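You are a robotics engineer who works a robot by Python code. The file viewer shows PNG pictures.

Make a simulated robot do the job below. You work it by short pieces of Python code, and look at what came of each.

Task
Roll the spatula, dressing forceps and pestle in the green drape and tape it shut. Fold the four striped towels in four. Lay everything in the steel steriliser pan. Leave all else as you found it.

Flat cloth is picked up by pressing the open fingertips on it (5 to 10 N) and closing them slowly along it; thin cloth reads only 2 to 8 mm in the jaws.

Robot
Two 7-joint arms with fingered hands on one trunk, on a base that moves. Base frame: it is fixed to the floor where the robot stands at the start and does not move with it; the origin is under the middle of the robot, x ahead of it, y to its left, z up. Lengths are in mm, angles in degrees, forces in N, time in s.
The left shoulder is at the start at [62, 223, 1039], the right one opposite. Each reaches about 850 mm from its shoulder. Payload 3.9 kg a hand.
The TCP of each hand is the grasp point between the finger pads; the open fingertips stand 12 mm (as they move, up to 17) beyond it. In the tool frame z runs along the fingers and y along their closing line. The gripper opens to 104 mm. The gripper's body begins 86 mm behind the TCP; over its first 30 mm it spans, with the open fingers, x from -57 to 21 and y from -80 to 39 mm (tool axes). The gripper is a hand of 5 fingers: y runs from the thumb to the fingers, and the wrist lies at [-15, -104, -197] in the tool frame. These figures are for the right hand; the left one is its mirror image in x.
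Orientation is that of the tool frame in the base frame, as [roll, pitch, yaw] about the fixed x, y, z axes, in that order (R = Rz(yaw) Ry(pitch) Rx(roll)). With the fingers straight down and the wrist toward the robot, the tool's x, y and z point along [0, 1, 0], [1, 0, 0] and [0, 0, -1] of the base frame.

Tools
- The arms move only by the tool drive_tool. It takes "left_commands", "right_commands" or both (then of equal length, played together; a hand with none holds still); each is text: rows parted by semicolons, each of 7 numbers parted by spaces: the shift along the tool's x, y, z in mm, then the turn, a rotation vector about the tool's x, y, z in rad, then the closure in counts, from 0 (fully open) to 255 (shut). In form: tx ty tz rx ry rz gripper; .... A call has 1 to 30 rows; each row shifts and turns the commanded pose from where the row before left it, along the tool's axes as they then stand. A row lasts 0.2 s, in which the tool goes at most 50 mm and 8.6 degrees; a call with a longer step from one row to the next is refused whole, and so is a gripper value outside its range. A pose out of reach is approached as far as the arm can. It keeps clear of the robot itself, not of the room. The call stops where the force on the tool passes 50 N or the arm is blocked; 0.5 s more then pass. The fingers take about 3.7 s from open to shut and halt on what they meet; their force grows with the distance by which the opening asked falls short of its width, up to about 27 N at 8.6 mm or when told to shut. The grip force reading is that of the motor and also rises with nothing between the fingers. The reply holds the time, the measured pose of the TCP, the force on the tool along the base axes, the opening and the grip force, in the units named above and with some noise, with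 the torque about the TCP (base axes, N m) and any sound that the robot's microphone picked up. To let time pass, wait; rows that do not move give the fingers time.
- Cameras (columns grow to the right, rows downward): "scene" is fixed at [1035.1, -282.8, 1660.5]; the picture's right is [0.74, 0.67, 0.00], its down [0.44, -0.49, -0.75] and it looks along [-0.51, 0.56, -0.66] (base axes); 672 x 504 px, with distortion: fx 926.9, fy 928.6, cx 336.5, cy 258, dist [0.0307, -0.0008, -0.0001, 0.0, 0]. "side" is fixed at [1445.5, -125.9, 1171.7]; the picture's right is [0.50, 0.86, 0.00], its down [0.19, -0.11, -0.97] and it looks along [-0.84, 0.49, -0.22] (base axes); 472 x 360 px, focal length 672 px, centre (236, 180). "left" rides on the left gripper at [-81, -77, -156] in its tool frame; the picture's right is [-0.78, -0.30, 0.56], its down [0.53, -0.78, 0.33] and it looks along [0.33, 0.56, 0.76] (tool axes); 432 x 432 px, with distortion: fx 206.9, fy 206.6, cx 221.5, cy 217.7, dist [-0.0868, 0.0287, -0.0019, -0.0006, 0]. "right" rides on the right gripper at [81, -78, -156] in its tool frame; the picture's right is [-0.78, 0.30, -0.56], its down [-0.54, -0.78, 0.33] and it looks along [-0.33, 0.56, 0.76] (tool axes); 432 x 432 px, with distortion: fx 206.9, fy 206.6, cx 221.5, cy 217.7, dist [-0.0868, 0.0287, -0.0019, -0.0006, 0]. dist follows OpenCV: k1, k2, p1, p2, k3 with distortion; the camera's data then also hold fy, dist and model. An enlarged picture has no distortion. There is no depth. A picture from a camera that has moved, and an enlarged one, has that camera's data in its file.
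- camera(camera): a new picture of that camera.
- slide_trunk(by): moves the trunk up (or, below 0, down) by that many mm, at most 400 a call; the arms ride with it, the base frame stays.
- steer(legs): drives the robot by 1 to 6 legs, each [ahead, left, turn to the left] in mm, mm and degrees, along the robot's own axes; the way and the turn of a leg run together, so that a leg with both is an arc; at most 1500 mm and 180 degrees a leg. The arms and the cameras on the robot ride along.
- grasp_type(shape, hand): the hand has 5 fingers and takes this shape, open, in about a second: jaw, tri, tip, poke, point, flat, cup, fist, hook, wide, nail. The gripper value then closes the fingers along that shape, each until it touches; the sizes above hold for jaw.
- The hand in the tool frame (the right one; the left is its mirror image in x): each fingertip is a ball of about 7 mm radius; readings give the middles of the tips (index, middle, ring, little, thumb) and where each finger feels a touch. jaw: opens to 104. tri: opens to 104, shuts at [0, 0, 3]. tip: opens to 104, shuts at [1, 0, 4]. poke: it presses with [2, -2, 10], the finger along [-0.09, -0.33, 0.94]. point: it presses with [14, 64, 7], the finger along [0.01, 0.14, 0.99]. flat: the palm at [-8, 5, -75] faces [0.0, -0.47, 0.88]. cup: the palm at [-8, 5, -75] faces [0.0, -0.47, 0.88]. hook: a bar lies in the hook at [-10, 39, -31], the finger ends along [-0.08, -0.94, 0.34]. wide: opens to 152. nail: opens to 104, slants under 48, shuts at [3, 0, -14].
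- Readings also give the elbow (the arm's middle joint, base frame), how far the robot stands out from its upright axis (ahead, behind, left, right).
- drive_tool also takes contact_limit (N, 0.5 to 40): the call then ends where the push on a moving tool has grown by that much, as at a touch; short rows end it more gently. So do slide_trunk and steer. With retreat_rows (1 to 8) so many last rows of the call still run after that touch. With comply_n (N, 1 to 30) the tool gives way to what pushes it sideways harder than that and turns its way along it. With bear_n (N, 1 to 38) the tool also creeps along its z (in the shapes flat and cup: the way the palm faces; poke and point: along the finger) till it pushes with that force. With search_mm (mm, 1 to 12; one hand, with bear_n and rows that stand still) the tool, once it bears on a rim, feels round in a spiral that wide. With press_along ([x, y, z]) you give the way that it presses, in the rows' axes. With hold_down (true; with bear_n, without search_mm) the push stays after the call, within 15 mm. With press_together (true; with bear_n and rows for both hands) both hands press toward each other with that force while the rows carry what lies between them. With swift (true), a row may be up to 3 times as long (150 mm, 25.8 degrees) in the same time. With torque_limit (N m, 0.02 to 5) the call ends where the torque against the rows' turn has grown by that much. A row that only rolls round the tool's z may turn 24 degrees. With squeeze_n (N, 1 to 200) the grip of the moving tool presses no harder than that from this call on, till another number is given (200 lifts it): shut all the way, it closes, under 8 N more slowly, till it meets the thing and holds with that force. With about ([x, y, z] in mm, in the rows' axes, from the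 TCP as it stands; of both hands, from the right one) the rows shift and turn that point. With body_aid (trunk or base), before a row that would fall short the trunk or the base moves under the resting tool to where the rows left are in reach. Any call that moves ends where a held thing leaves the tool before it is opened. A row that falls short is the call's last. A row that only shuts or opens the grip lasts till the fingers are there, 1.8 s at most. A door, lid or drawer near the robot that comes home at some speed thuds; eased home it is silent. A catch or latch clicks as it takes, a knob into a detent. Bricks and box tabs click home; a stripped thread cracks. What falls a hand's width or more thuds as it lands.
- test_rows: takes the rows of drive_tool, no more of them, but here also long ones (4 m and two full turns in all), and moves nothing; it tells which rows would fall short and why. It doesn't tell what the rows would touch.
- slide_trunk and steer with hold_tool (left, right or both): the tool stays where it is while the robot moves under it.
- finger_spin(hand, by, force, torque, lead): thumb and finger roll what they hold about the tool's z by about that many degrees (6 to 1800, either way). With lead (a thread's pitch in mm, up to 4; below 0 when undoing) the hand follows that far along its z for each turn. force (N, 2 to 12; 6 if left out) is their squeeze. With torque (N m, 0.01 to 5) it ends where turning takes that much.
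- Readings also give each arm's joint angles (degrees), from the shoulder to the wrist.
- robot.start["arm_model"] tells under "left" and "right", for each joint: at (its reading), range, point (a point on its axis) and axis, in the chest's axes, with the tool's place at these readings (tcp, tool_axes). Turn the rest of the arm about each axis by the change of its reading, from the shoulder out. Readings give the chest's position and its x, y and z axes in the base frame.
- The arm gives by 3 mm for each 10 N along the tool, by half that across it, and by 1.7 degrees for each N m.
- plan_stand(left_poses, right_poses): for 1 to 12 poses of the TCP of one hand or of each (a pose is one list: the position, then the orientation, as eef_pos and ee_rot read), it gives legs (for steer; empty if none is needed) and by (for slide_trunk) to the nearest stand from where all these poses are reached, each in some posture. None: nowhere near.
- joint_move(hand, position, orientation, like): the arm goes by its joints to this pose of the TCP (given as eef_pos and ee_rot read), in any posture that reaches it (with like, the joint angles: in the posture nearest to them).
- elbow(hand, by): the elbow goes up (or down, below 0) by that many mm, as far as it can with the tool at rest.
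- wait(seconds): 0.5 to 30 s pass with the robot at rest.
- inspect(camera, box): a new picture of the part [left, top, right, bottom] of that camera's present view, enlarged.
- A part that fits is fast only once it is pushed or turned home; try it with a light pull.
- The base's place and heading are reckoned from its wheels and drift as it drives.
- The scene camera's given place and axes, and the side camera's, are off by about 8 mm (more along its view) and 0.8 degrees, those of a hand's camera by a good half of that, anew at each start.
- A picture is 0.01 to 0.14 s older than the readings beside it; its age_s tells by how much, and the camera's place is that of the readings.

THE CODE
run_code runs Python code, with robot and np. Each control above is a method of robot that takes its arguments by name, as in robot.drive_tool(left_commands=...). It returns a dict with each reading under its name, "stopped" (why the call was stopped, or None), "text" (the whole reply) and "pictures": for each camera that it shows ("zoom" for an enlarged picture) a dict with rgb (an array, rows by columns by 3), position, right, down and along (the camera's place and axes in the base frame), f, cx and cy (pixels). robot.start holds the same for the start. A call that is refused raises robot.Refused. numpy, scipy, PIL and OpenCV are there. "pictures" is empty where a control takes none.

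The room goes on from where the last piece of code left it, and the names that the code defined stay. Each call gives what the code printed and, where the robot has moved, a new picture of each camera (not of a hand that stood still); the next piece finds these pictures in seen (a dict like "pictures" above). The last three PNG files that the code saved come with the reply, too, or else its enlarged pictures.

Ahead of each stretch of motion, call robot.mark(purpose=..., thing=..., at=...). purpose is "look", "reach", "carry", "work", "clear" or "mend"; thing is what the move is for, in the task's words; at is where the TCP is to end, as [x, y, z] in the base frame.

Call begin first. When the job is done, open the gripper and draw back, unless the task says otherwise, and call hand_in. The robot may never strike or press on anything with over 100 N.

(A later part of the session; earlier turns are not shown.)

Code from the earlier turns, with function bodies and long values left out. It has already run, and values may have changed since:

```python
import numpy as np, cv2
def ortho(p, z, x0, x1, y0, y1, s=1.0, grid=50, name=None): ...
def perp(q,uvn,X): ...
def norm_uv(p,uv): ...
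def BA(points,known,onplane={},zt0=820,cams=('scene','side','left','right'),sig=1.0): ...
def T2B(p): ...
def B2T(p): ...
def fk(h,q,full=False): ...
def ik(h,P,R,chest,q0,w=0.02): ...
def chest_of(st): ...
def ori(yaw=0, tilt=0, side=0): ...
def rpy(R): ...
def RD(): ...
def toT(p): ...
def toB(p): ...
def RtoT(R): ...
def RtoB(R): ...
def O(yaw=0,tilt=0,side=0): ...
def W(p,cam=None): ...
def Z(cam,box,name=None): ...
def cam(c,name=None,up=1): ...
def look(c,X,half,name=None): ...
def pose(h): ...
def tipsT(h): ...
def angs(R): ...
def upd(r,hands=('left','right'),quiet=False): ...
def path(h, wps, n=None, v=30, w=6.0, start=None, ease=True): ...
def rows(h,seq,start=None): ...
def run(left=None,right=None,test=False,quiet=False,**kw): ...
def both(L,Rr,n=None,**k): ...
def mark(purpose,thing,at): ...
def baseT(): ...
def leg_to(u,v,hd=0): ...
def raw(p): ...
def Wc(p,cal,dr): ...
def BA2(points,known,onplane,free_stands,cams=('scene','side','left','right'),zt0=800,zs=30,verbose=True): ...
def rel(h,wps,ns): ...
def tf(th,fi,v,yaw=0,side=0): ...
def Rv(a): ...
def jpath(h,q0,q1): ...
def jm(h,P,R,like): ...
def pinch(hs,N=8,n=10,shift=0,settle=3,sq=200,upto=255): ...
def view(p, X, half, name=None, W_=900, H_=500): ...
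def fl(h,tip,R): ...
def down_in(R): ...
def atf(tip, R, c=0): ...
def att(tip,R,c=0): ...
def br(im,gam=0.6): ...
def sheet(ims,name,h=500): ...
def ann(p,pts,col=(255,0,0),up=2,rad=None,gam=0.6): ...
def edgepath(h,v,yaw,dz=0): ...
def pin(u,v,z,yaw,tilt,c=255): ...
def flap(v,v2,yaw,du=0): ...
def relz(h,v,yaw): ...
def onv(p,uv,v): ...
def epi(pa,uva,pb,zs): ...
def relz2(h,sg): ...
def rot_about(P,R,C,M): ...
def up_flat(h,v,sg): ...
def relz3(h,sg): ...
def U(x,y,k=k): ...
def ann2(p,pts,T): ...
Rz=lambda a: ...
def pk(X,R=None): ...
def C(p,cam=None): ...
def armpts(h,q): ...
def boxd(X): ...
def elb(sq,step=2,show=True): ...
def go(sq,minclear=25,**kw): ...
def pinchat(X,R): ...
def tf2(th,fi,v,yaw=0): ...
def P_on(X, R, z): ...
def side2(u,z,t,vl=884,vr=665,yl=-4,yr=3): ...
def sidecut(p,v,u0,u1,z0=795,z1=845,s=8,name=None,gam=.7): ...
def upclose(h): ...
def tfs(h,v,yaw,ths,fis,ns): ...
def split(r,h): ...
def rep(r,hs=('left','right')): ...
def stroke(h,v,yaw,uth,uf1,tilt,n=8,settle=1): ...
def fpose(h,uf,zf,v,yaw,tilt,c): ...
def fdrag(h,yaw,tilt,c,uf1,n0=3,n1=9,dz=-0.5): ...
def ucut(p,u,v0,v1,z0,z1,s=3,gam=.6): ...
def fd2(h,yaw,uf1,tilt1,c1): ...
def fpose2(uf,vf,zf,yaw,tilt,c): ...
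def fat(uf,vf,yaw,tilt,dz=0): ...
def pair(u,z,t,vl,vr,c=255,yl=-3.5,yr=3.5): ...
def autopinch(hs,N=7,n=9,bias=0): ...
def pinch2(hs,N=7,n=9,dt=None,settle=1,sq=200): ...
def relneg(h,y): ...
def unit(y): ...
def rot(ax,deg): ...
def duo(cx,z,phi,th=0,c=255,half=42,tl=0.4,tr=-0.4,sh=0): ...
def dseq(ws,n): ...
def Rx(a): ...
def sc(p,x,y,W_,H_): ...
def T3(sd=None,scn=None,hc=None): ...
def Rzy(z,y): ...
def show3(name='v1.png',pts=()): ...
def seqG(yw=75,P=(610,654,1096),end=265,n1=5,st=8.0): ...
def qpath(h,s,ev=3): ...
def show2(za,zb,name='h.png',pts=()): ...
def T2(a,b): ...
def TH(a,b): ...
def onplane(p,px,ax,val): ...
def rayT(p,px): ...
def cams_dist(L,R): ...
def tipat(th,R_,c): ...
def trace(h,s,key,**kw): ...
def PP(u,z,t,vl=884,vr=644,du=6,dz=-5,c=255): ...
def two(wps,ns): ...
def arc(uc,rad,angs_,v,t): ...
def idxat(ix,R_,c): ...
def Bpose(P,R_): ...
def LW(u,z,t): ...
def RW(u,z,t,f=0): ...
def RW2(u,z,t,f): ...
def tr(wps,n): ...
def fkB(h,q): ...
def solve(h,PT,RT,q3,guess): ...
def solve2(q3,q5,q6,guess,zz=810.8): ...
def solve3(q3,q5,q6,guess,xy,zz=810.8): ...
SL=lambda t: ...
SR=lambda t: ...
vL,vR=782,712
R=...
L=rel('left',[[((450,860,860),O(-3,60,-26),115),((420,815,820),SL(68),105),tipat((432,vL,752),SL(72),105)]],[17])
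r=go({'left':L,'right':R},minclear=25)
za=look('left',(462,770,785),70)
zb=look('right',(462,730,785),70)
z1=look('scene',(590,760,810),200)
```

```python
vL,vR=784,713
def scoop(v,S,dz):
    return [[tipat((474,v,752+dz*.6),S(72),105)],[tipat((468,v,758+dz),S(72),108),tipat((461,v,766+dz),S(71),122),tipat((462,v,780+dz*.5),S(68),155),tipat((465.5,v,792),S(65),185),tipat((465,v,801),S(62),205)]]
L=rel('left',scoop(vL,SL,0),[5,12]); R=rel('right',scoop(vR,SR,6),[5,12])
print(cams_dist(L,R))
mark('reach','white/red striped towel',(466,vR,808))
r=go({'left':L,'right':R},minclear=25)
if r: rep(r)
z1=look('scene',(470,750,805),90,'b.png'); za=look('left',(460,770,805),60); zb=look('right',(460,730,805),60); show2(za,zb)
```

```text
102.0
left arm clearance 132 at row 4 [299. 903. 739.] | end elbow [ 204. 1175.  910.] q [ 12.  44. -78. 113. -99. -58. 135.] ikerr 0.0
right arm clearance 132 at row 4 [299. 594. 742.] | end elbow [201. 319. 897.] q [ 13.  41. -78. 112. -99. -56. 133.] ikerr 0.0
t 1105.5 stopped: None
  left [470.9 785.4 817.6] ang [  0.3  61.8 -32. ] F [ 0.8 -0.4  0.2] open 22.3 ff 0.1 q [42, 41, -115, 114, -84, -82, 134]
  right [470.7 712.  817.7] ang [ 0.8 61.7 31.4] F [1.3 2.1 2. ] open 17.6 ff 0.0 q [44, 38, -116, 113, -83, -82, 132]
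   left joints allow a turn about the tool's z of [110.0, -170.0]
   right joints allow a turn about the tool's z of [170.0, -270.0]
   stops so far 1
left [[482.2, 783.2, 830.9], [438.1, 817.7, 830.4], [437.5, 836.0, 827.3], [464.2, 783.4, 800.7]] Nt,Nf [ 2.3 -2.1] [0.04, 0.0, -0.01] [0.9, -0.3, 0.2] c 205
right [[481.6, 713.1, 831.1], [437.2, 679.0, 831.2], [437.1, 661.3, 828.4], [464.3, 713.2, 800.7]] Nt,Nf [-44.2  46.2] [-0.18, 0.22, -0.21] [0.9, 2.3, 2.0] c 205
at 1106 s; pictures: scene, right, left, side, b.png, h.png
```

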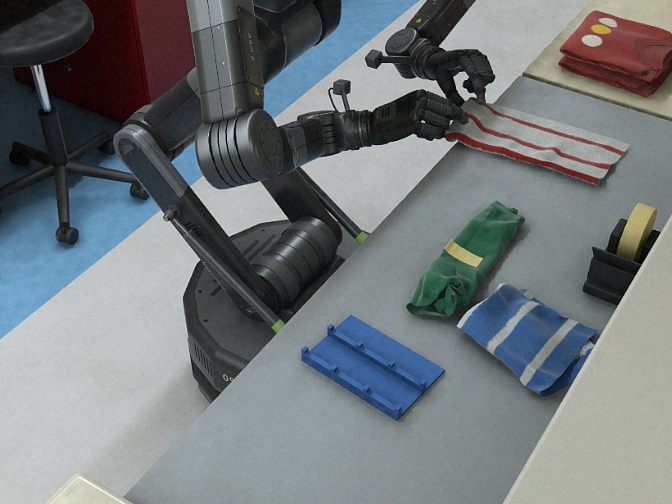

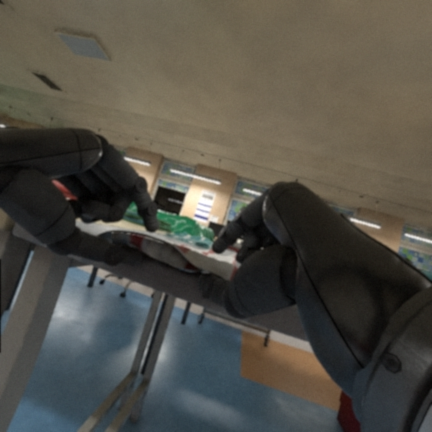

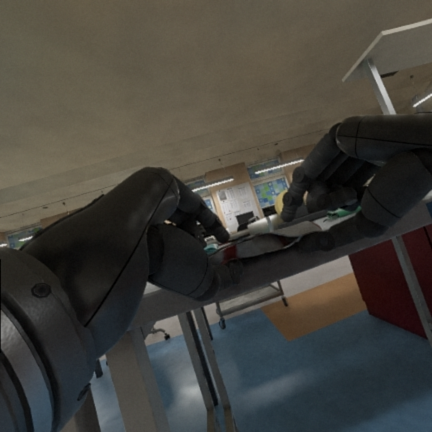

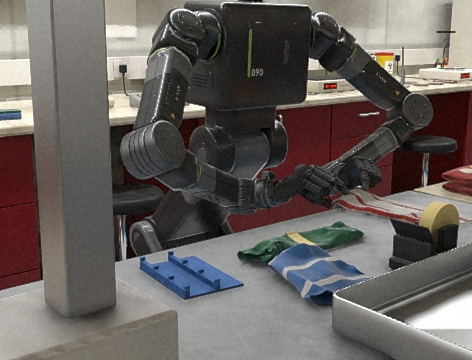

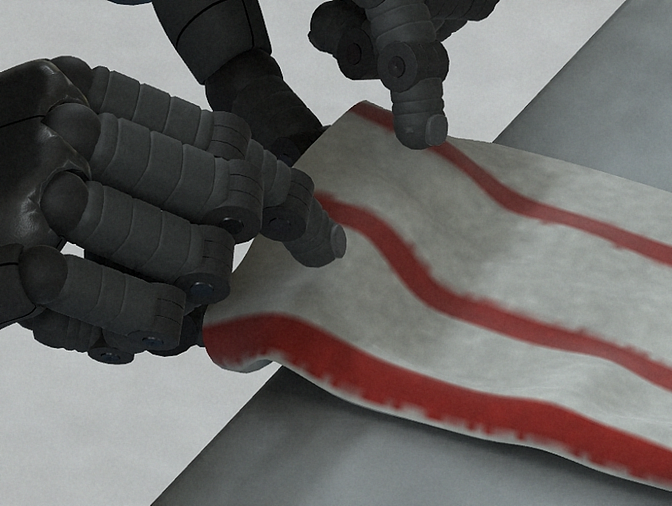

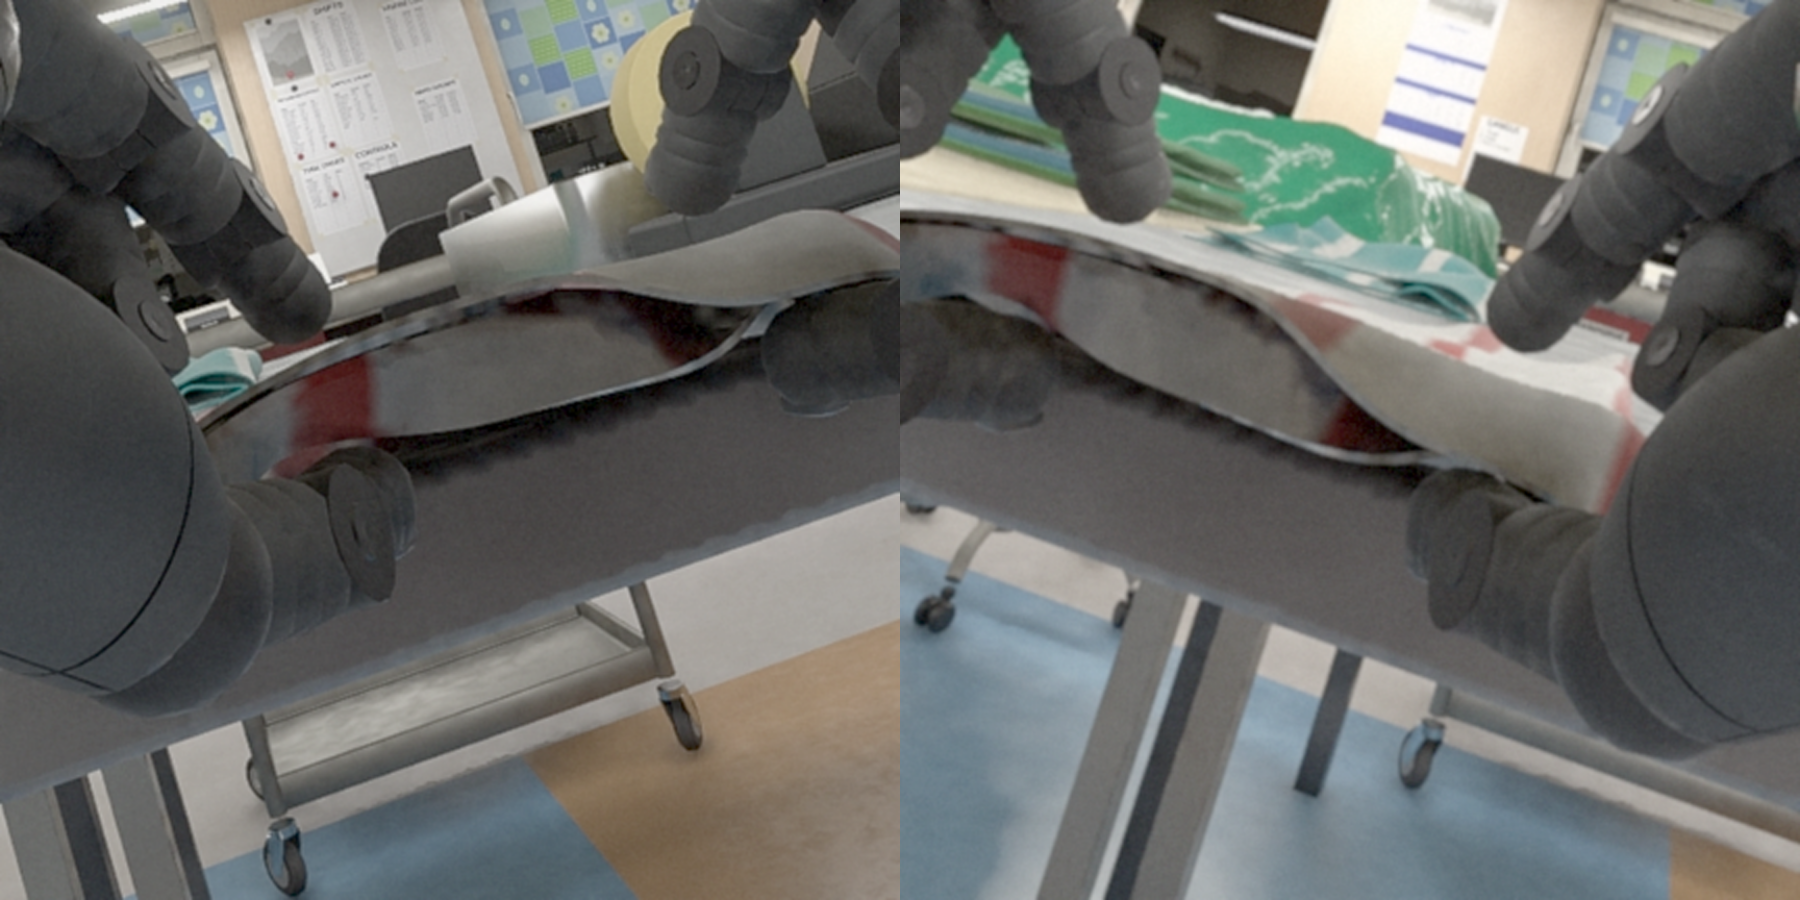

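```python
T2((375,440),(1052,335)); T2((682,368),(1322,445)); T2((600,288),(1258,295)); T2((368,343),(1068,250))
```

```text
[463.  778.4 806. ] [1.5 1.5]
[458.7 734.2 803.3] [1. 1.]
[447.3 745.9 819.6] [0.6 0.6]
[454.6 776.4 819.3] [1.7 1.7]
at 1106 s; pictures: none, as the robot has not moved
```

```python
L=rel('left',[[tipat((468,vL,805),SL(58),232)],tipat((468,vL,806),SL(57),255)],[4,1]); R=rel('right',[[tipat((468,vR,805),SR(58),232)],tipat((468,vR,806),SR(57),255)],[4,1])
L+= [L[-1]]*3; R+=[R[-1]]*3
mark('work','white/red striped towel',(468,vR,813))
r=run(left=L,right=R,squeeze_n=10)
L=rel('left',[[((473,vL,852),SL(48),255)]],[5]); R=rel('right',[[((473,vR,852),SR(48),255)]],[5])
r=run(left=L,right=R)
z1=look('scene',(520,750,825),140,'b.png'); za=look('left',(472,770,845),60); zb=look('right',(472,730,845),60); show2(za,zb)
```

```text
t 1107.7 stopped: None
  left [469.9 786.1 813. ] ang [  0.   57.3 -32.3] F [ 0.6 -0.4  0.5] open 0.0 ff 10.5 q [43, 42, -115, 116, -81, -79, 134]
  right [470.3 711.6 812.9] ang [-0.3 57.2 32. ] F [1.  2.1 2. ] open 11.1 ff 9.9 q [44, 38, -115, 115, -78, -80, 132]
   left_mean force [0.79, -0.37, 0.51]
   right_mean force [0.69, 2.12, 2.0]
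   left joints allow a turn about the tool's z of [110.0, -170.0]
   right joints allow a turn about the tool's z of [170.0, -140.0]
   stops so far 1
t 1109.3 stopped: None
  left [472.8 784.  851.8] ang [ -0.3  48.  -31.6] F [ 0.6 -0.2  0.3] open 0.0 ff 9.9 q [48, 46, -112, 129, -66, -75, 126]
  right [472.8 712.8 852. ] ang [ 0.2 48.1 31.8] F [0.9 1.7 1.6] open 10.6 ff 9.8 q [49, 42, -113, 128, -64, -76, 125]
   left joints allow a turn about the tool's z of [290.0, -130.0]
   right joints allow a turn about the tool's z of [130.0, -140.0]
   stops so far 1
at 1110 s; pictures: scene, right, left, side, b.png, h.png
```

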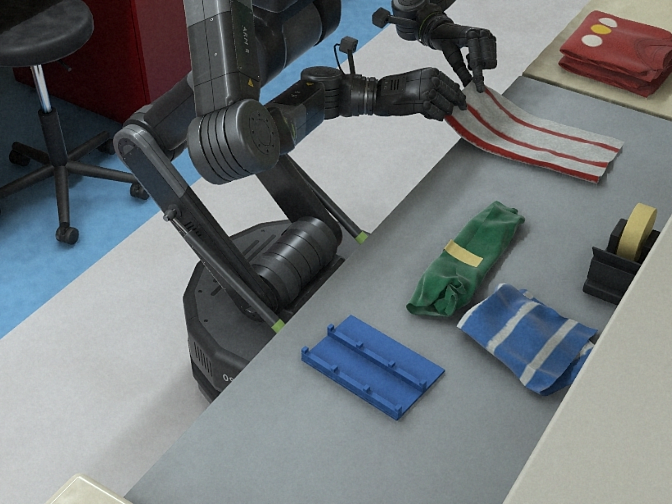

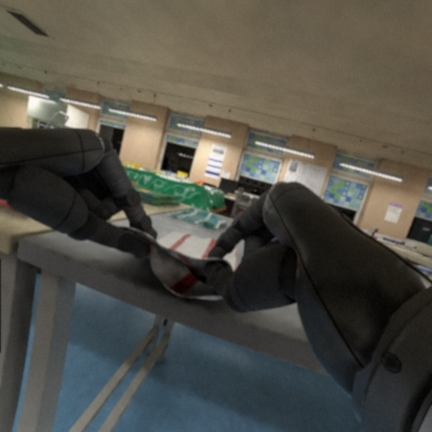

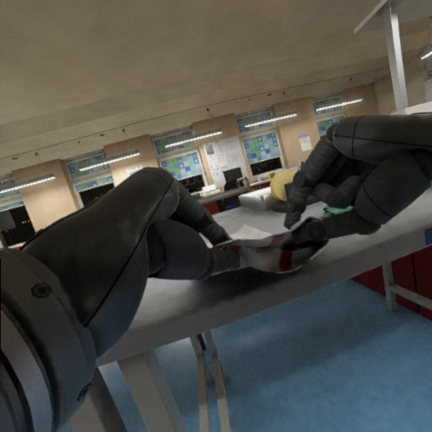

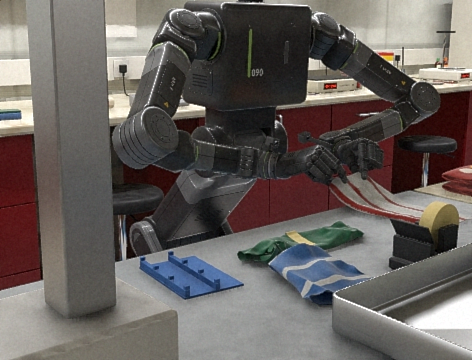

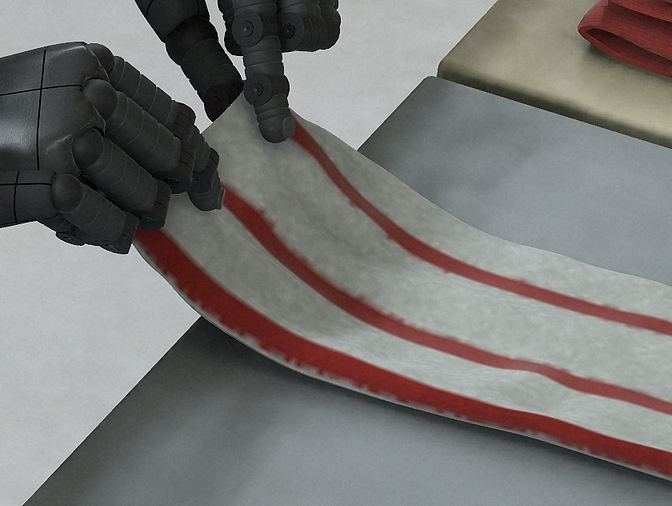

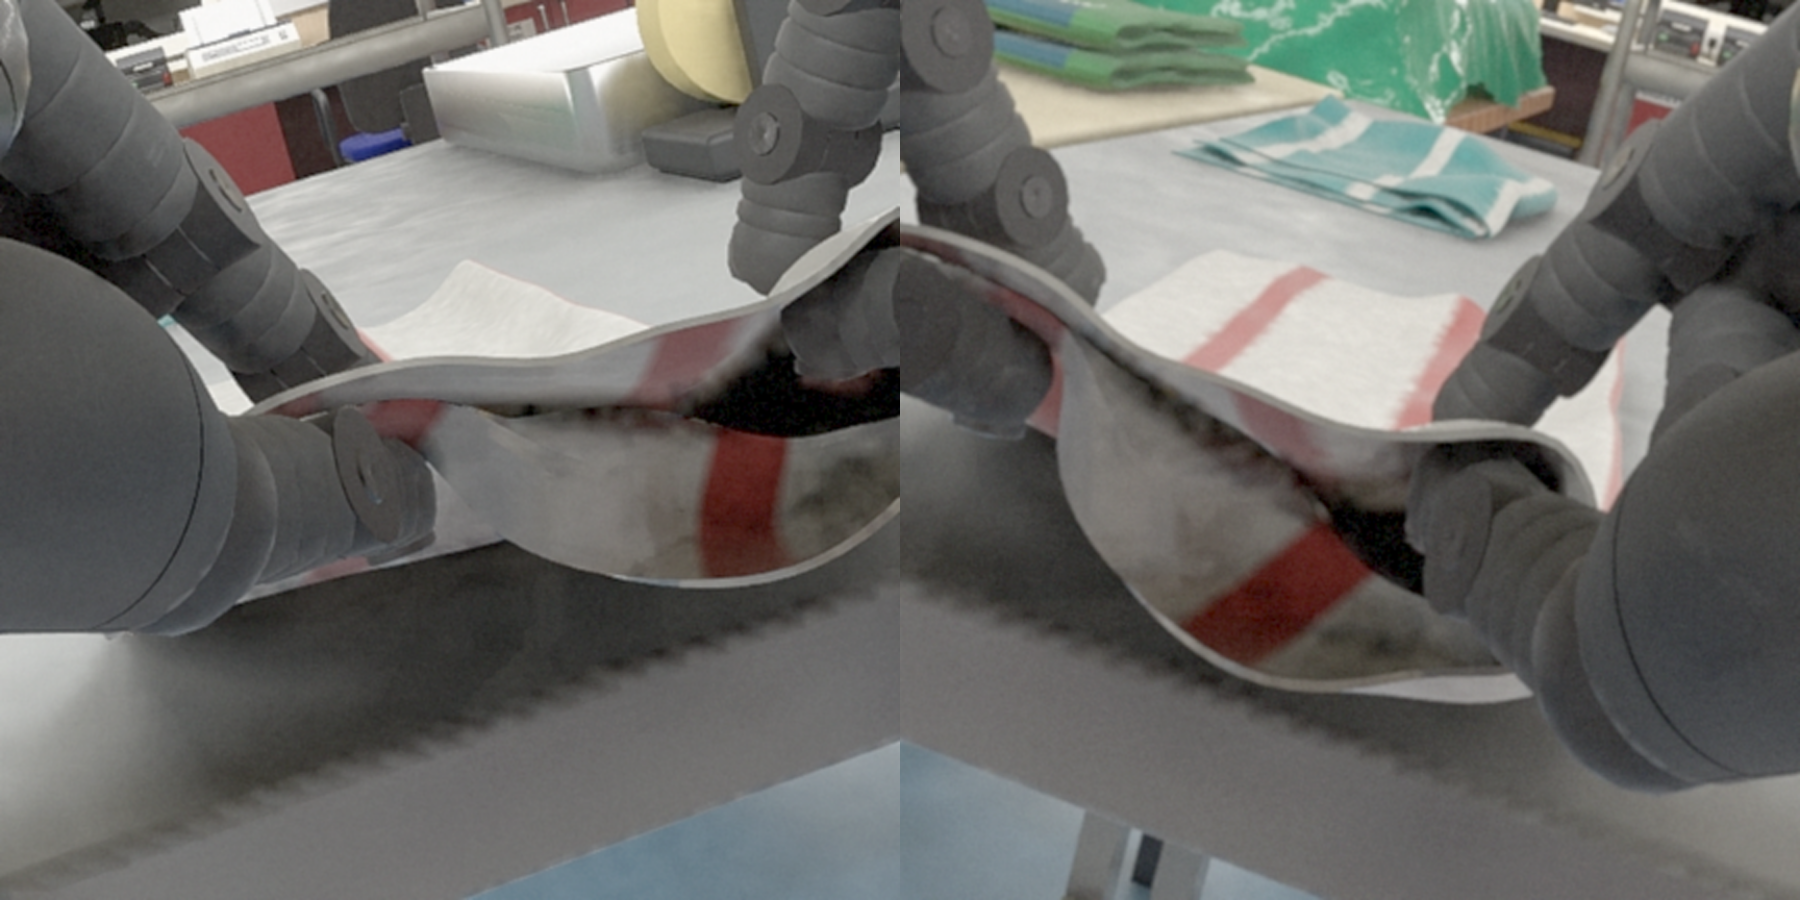

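```python
def both2(wp,n,vl,vr):
    return rel('left',[[((u,vl,zz),SL(t),c) for u,zz,t,c in wp]],[n]),rel('right',[[((u,vr,zz),SR(t),c) for u,zz,t,c in wp]],[n])
L,R=both2([(508,886,28,255),(560,899,4,255),(603,885,-14,255)],13,787,717)
print(cams_dist(L,R))
mark('work','white/red striped towel',(603,717,885))
r=go({'left':L,'right':R},minclear=25)
z1=look('scene',(630,760,830),170,'b.png'); ortho(z1,803,500,760,640,900,s=2.6,grid=50,name='a.png'); z2=look('side',(630,760,850),130,'c.png')
```

```text
98.0
left arm clearance 163 at row 0 [288. 901. 892.] | end elbow [ 388. 1165. 1037.] q [ 64.  42. -70. 109.  58. -62.  80.] ikerr 0.1
right arm clearance 155 at row 8 [353. 322. 980.] | end elbow [ 399.  334. 1033.] q [ 66.  37. -72. 108.  56. -63.  82.] ikerr 0.0
t 1114.2 stopped: None
  left [604.4 787.4 884. ] ang [ -0.1 -14.2 -32. ] F [0.5 0.1 0.5] open 0.0 ff 10.2 q [91, 43, -104, 110, 64, -43, 93]
  right [602.9 716.9 885. ] ang [  0.2 -14.3  32.2] F [0.6 0.2 1.4] open 4.8 ff 9.7 q [89, 39, -101, 108, 62, -46, 95]
   left joints allow a turn about the tool's z of [30.0, -150.0]
   right joints allow a turn about the tool's z of [150.0, -30.0]
   stops so far 1
at 1114 s; pictures: scene, right, left, side, b.png, a.png, c.png
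```

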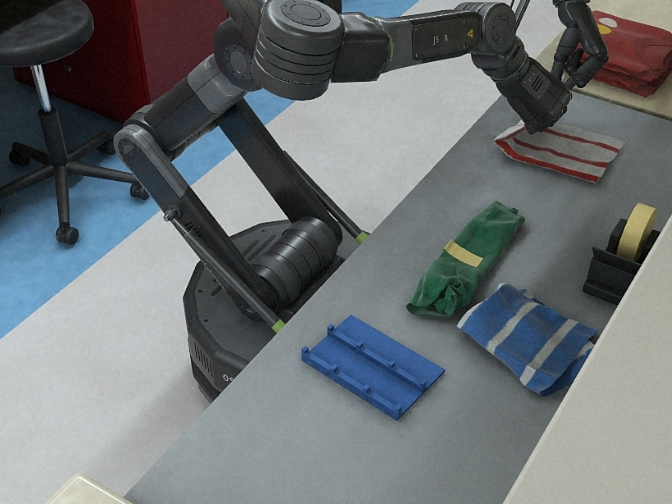

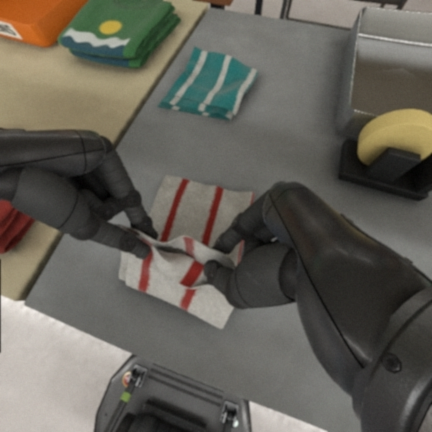

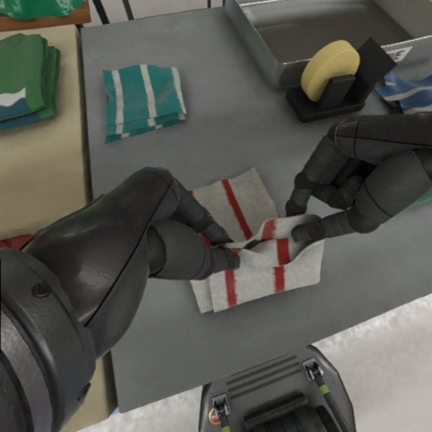

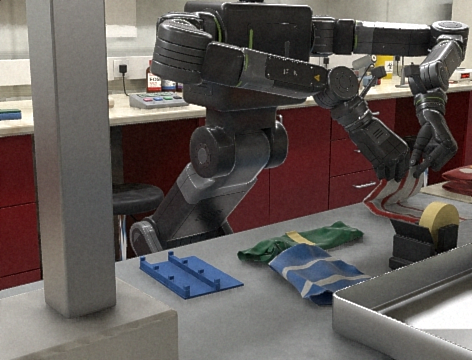

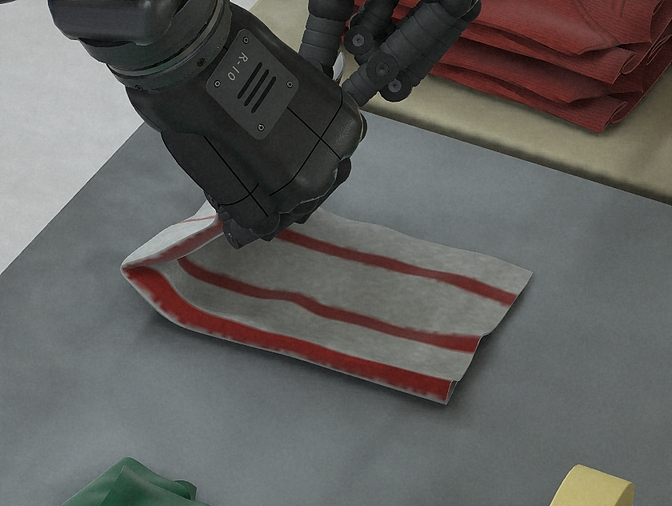

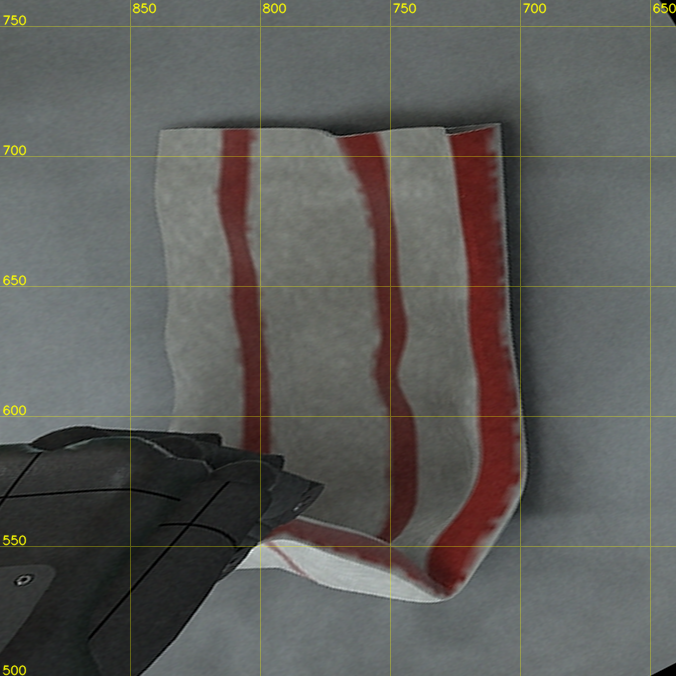

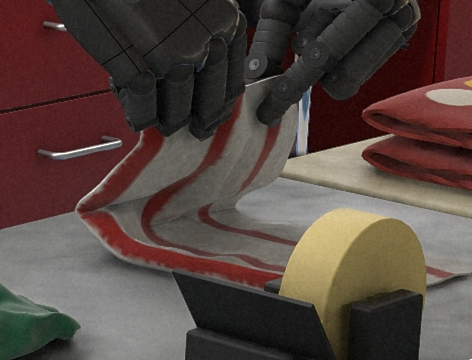

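```python
L=rel('left',[[((645,792,862),SL(-27),255),((672,795,842),SL(-35),255),((688,796,832),SL(-38),255)]],[10])
R=rel('right',[[((645,722,862),SR(-27),255),((672,725,842),SR(-35),255),((688,726,832),SR(-38),255)]],[10])
print(cams_dist(L,R))
mark('work','white/red striped towel',(688,726,832))
r=go({'left':L,'right':R},minclear=15)
z1=look('scene',(650,760,820),130,'b.png'); pl=look('left',(660,760,815),110); pr=look('right',(660,760,815),110); za,zb=pl,pr; show2(za,zb); z2=look('side',(650,760,830),110,'c.png')
```

```text
98.0
left arm clearance 172 at row 9 [ 704.  913. 1022.] | end elbow [ 448. 1074. 1043.] q [ 71.  24. -72.  61.  87. -70.  52.] ikerr 0.0
right arm clearance 172 at row 9 [ 704.  609. 1022.] | end elbow [ 455.  437. 1043.] q [ 72.  17. -73.  58.  86. -70.  54.] ikerr 0.0
t 1117.4 stopped: None
  left [687.4 795.6 832.4] ang [ -0.  -38.1 -32.2] F [ 0.6 -0.3  0.9] open 0.0 ff 9.7 q [83, 25, -98, 62, 108, -58, 51]
  right [689.  725.8 832.4] ang [ -0.1 -37.6  32.2] F [ 0.4 -0.3  1.8] open 4.8 ff 9.5 q [82, 19, -94, 59, 104, -59, 54]
   left joints allow a turn about the tool's z of [70.0, -60.0]
   right joints allow a turn about the tool's z of [50.0, -70.0]
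   stops so far 1
at 1117 s; pictures: scene, right, left, side, b.png, h.png, c.png
```

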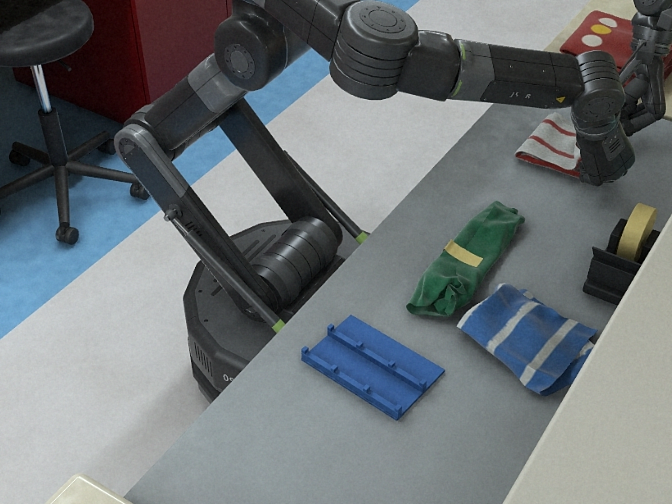

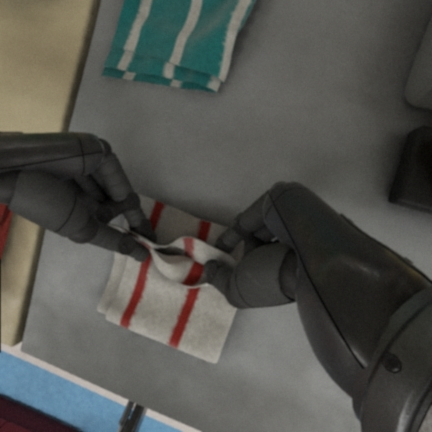

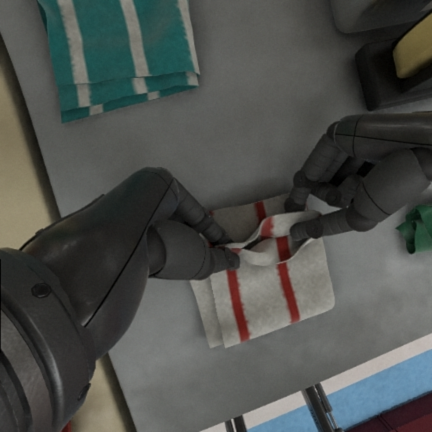

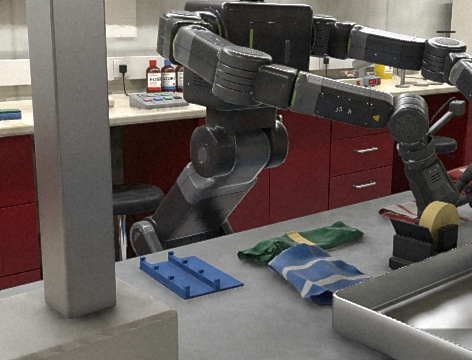

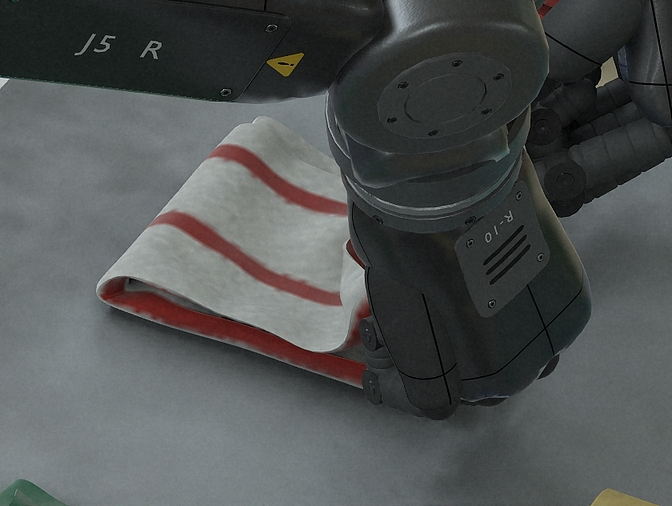

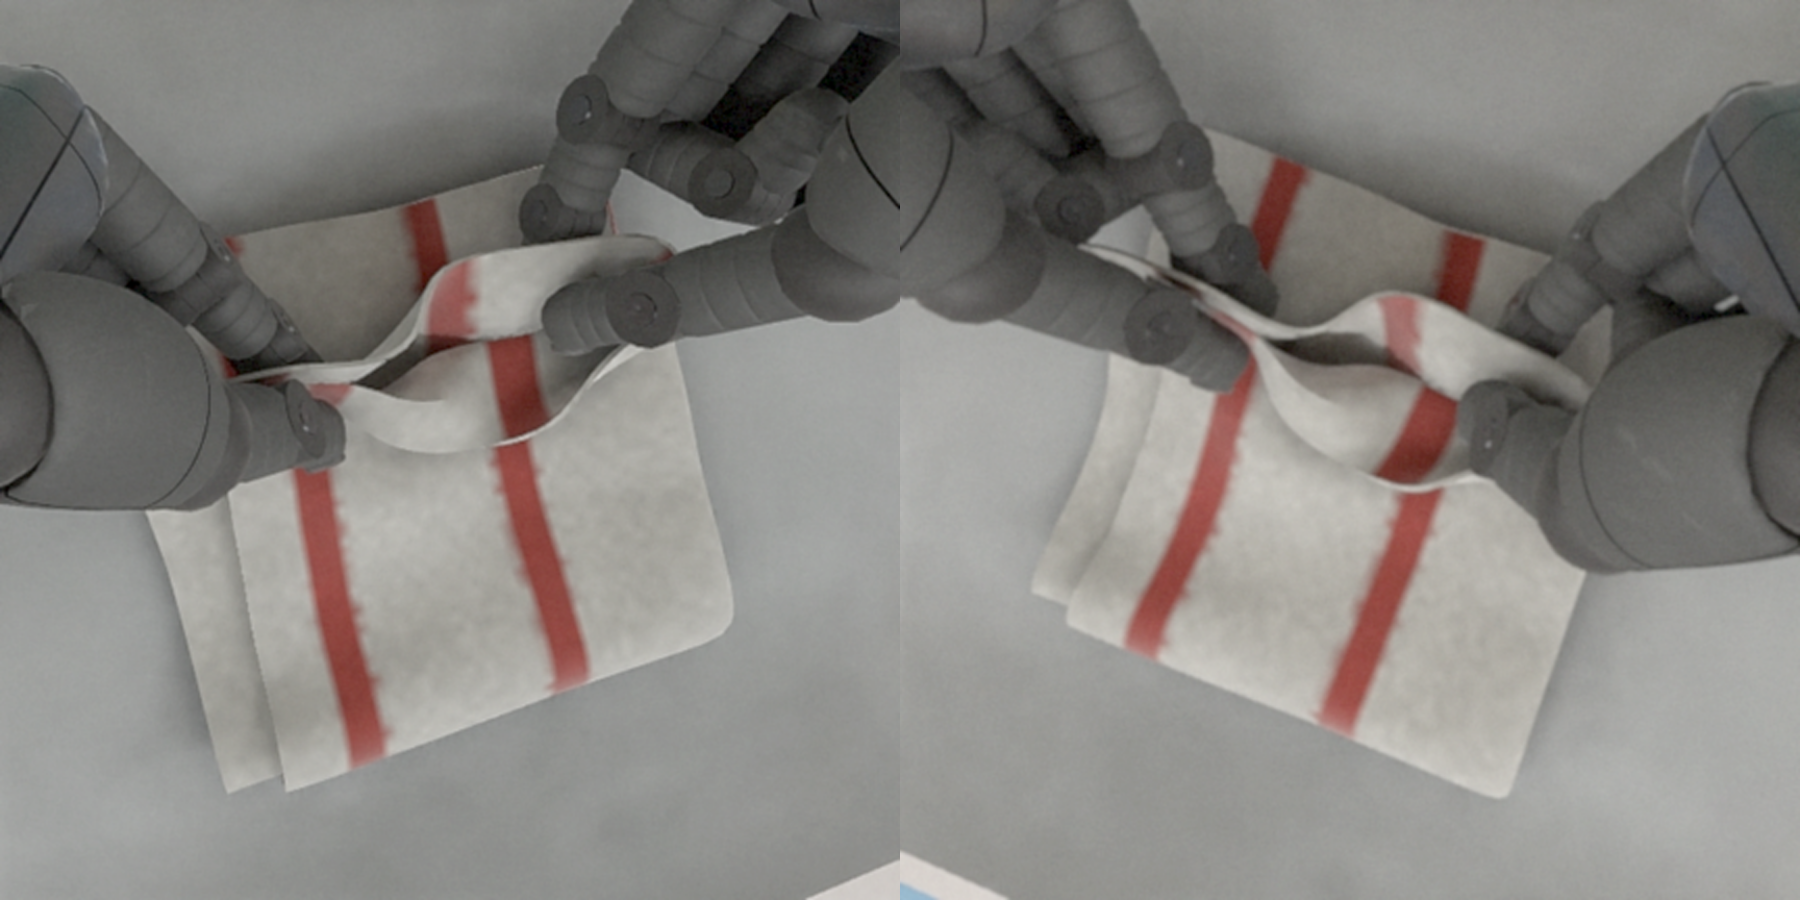

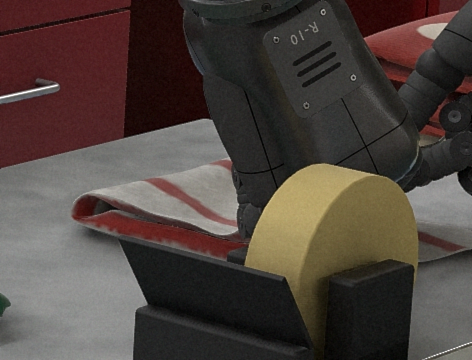

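```python
T2((420,200),(1465,235)); T2((570,685),(1335,728)); T2((288,790),(1068,622)); T2((515,440),(1410,490)); T2((452,265),(1398,295))
print(np.round(tipsT('right')[[0,4]]),np.round(tipsT('left')[[0,4]]))
```

```text
[718.8 747.6 814.7] [1. 1.]
[587.1 745.3 821.4] [0. 0.]
[588.6 822.9 821.8] [0.4 0.4]
[653.9 742.6 822.4] [0.7 0.7]
[704.2 753.4 842.3] [0.9 0.9]
[[692. 729. 828.]
 [684. 727. 836.]] [[690. 792. 828.]
 [678. 793. 834.]]
at 1117 s; pictures: none, as the robot has not moved
```

```python
R=rel('right',[[((692,726,832),SR(-38),215),((706,726,834),SR(-38),190),((724,727,840),SR(-36),170),((730,727,865),SR(-28),150),((712,722,895),SR(-15),140)]],[14])
L=rel('left',[((690,796,831),SL(-38),255)],[14])
print(cams_dist(L,R))
mark('clear','white/red striped towel',(712,722,895))
c=elb({'right':R}); r=trace('right',R,None)
z1=look('scene',(650,760,820),130,'b.png'); za=look('left',(660,760,815),110); zb=look('right',(660,760,815),110); show2(za,zb)
```

```text
98.0
right arm clearance 172 at row 2 [ 705.  609. 1022.] | end elbow [ 441.  389. 1052.] q [ 72.  26. -71.  80.  67. -60.  64.] ikerr 0.0
t 1120.6 stopped: None
  right [711.6 722.1 895.4] ang [  0.3 -15.1  31.8] F [0.5 0.1 1.4] open 45.6 ff 0.2 q [91, 27, -100, 80, 85, -43, 69]
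   right joints allow a turn about the tool's z of [90.0, -90.0]
   stops so far 1
at 1121 s; pictures: scene, right, side, b.png, h.png
```

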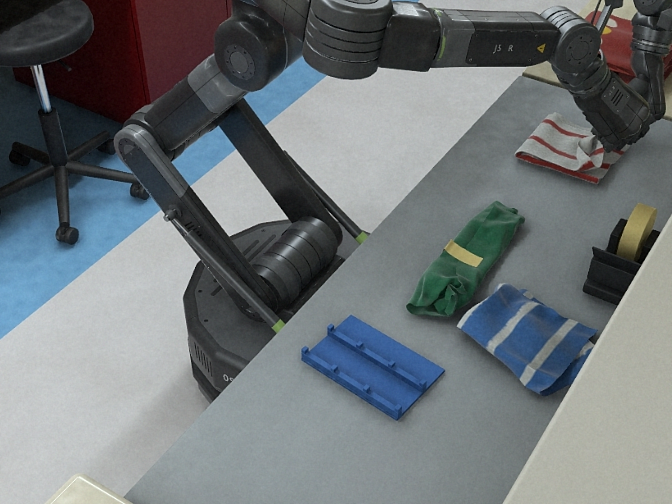

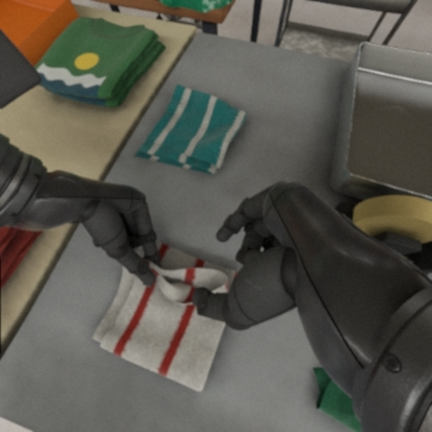

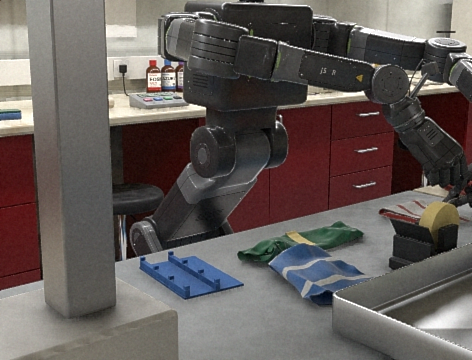

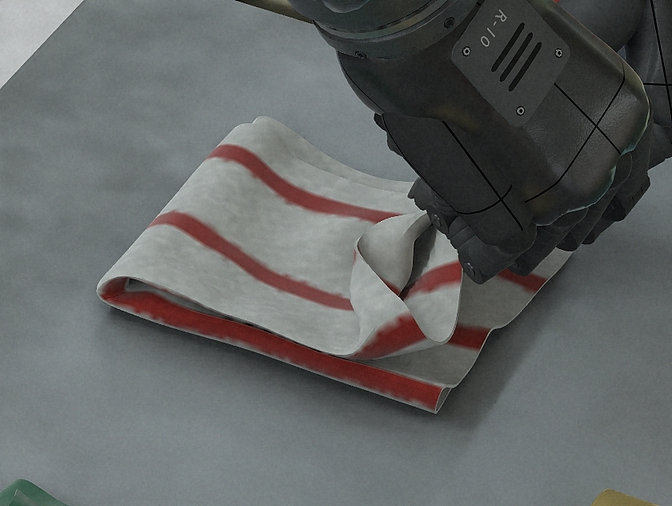

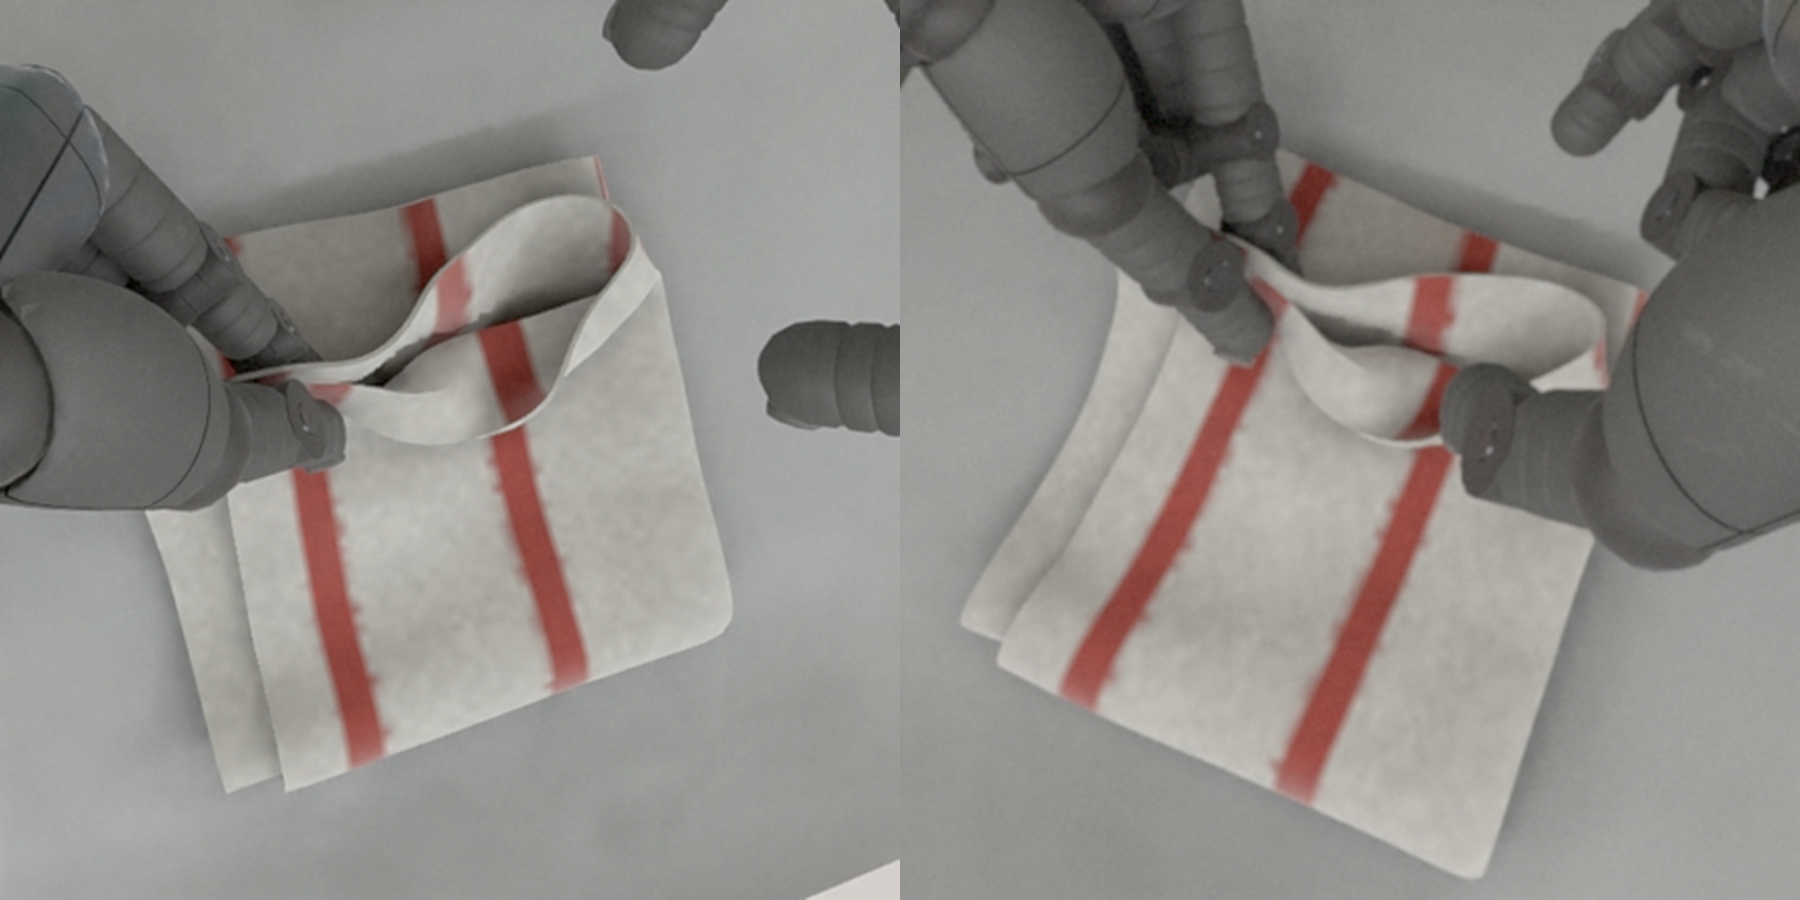

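```python
T2((505,432),(1410,445))
SR2=lambda t:O(0,t,38)
R=rel('right',[[idxat((690,730,880),SR2(-18),140),idxat((648,736,858),SR2(-22),140),idxat((640,738,828),SR2(-24),140)],[idxat((680,738,825),SR2(-24),140),idxat((712,736,821),SR2(-24),140),idxat((728,734,832),SR2(-22),140),idxat((730,728,880),SR2(-15),140)]],[8,14])
L=[(*pose('left'),255)]*len(R)
print(cams_dist(L,R))
mark('mend','white/red striped towel',tuple(R[-6][0]))
r=go({'right':R},minclear=15)
z1=look('scene',(650,760,820),130,'b.png'); za=look('left',(660,760,815),110); zb=look('right',(660,760,815),110); show2(za,zb)
```

```text
[660.2 745.7 826.9] [1.2 1.2]
119.0
right arm clearance 151 at row 14 [ 425.  393. 1010.] | end elbow [ 427.  377. 1030.] q [ 67.  28. -67.  84.  66. -57.  66.] ikerr 0.0
t 1125.3 stopped: None
  right [701.7 726.  890.5] ang [ -0.  -14.9  38. ] F [0.4 0.4 1.6] open 45.6 ff 0.1 q [89, 30, -101, 84, 83, -37, 74]
   right joints allow a turn about the tool's z of [100.0, -100.0]
   stops so far 1
at 1125 s; pictures: scene, right, side, b.png, h.png
```

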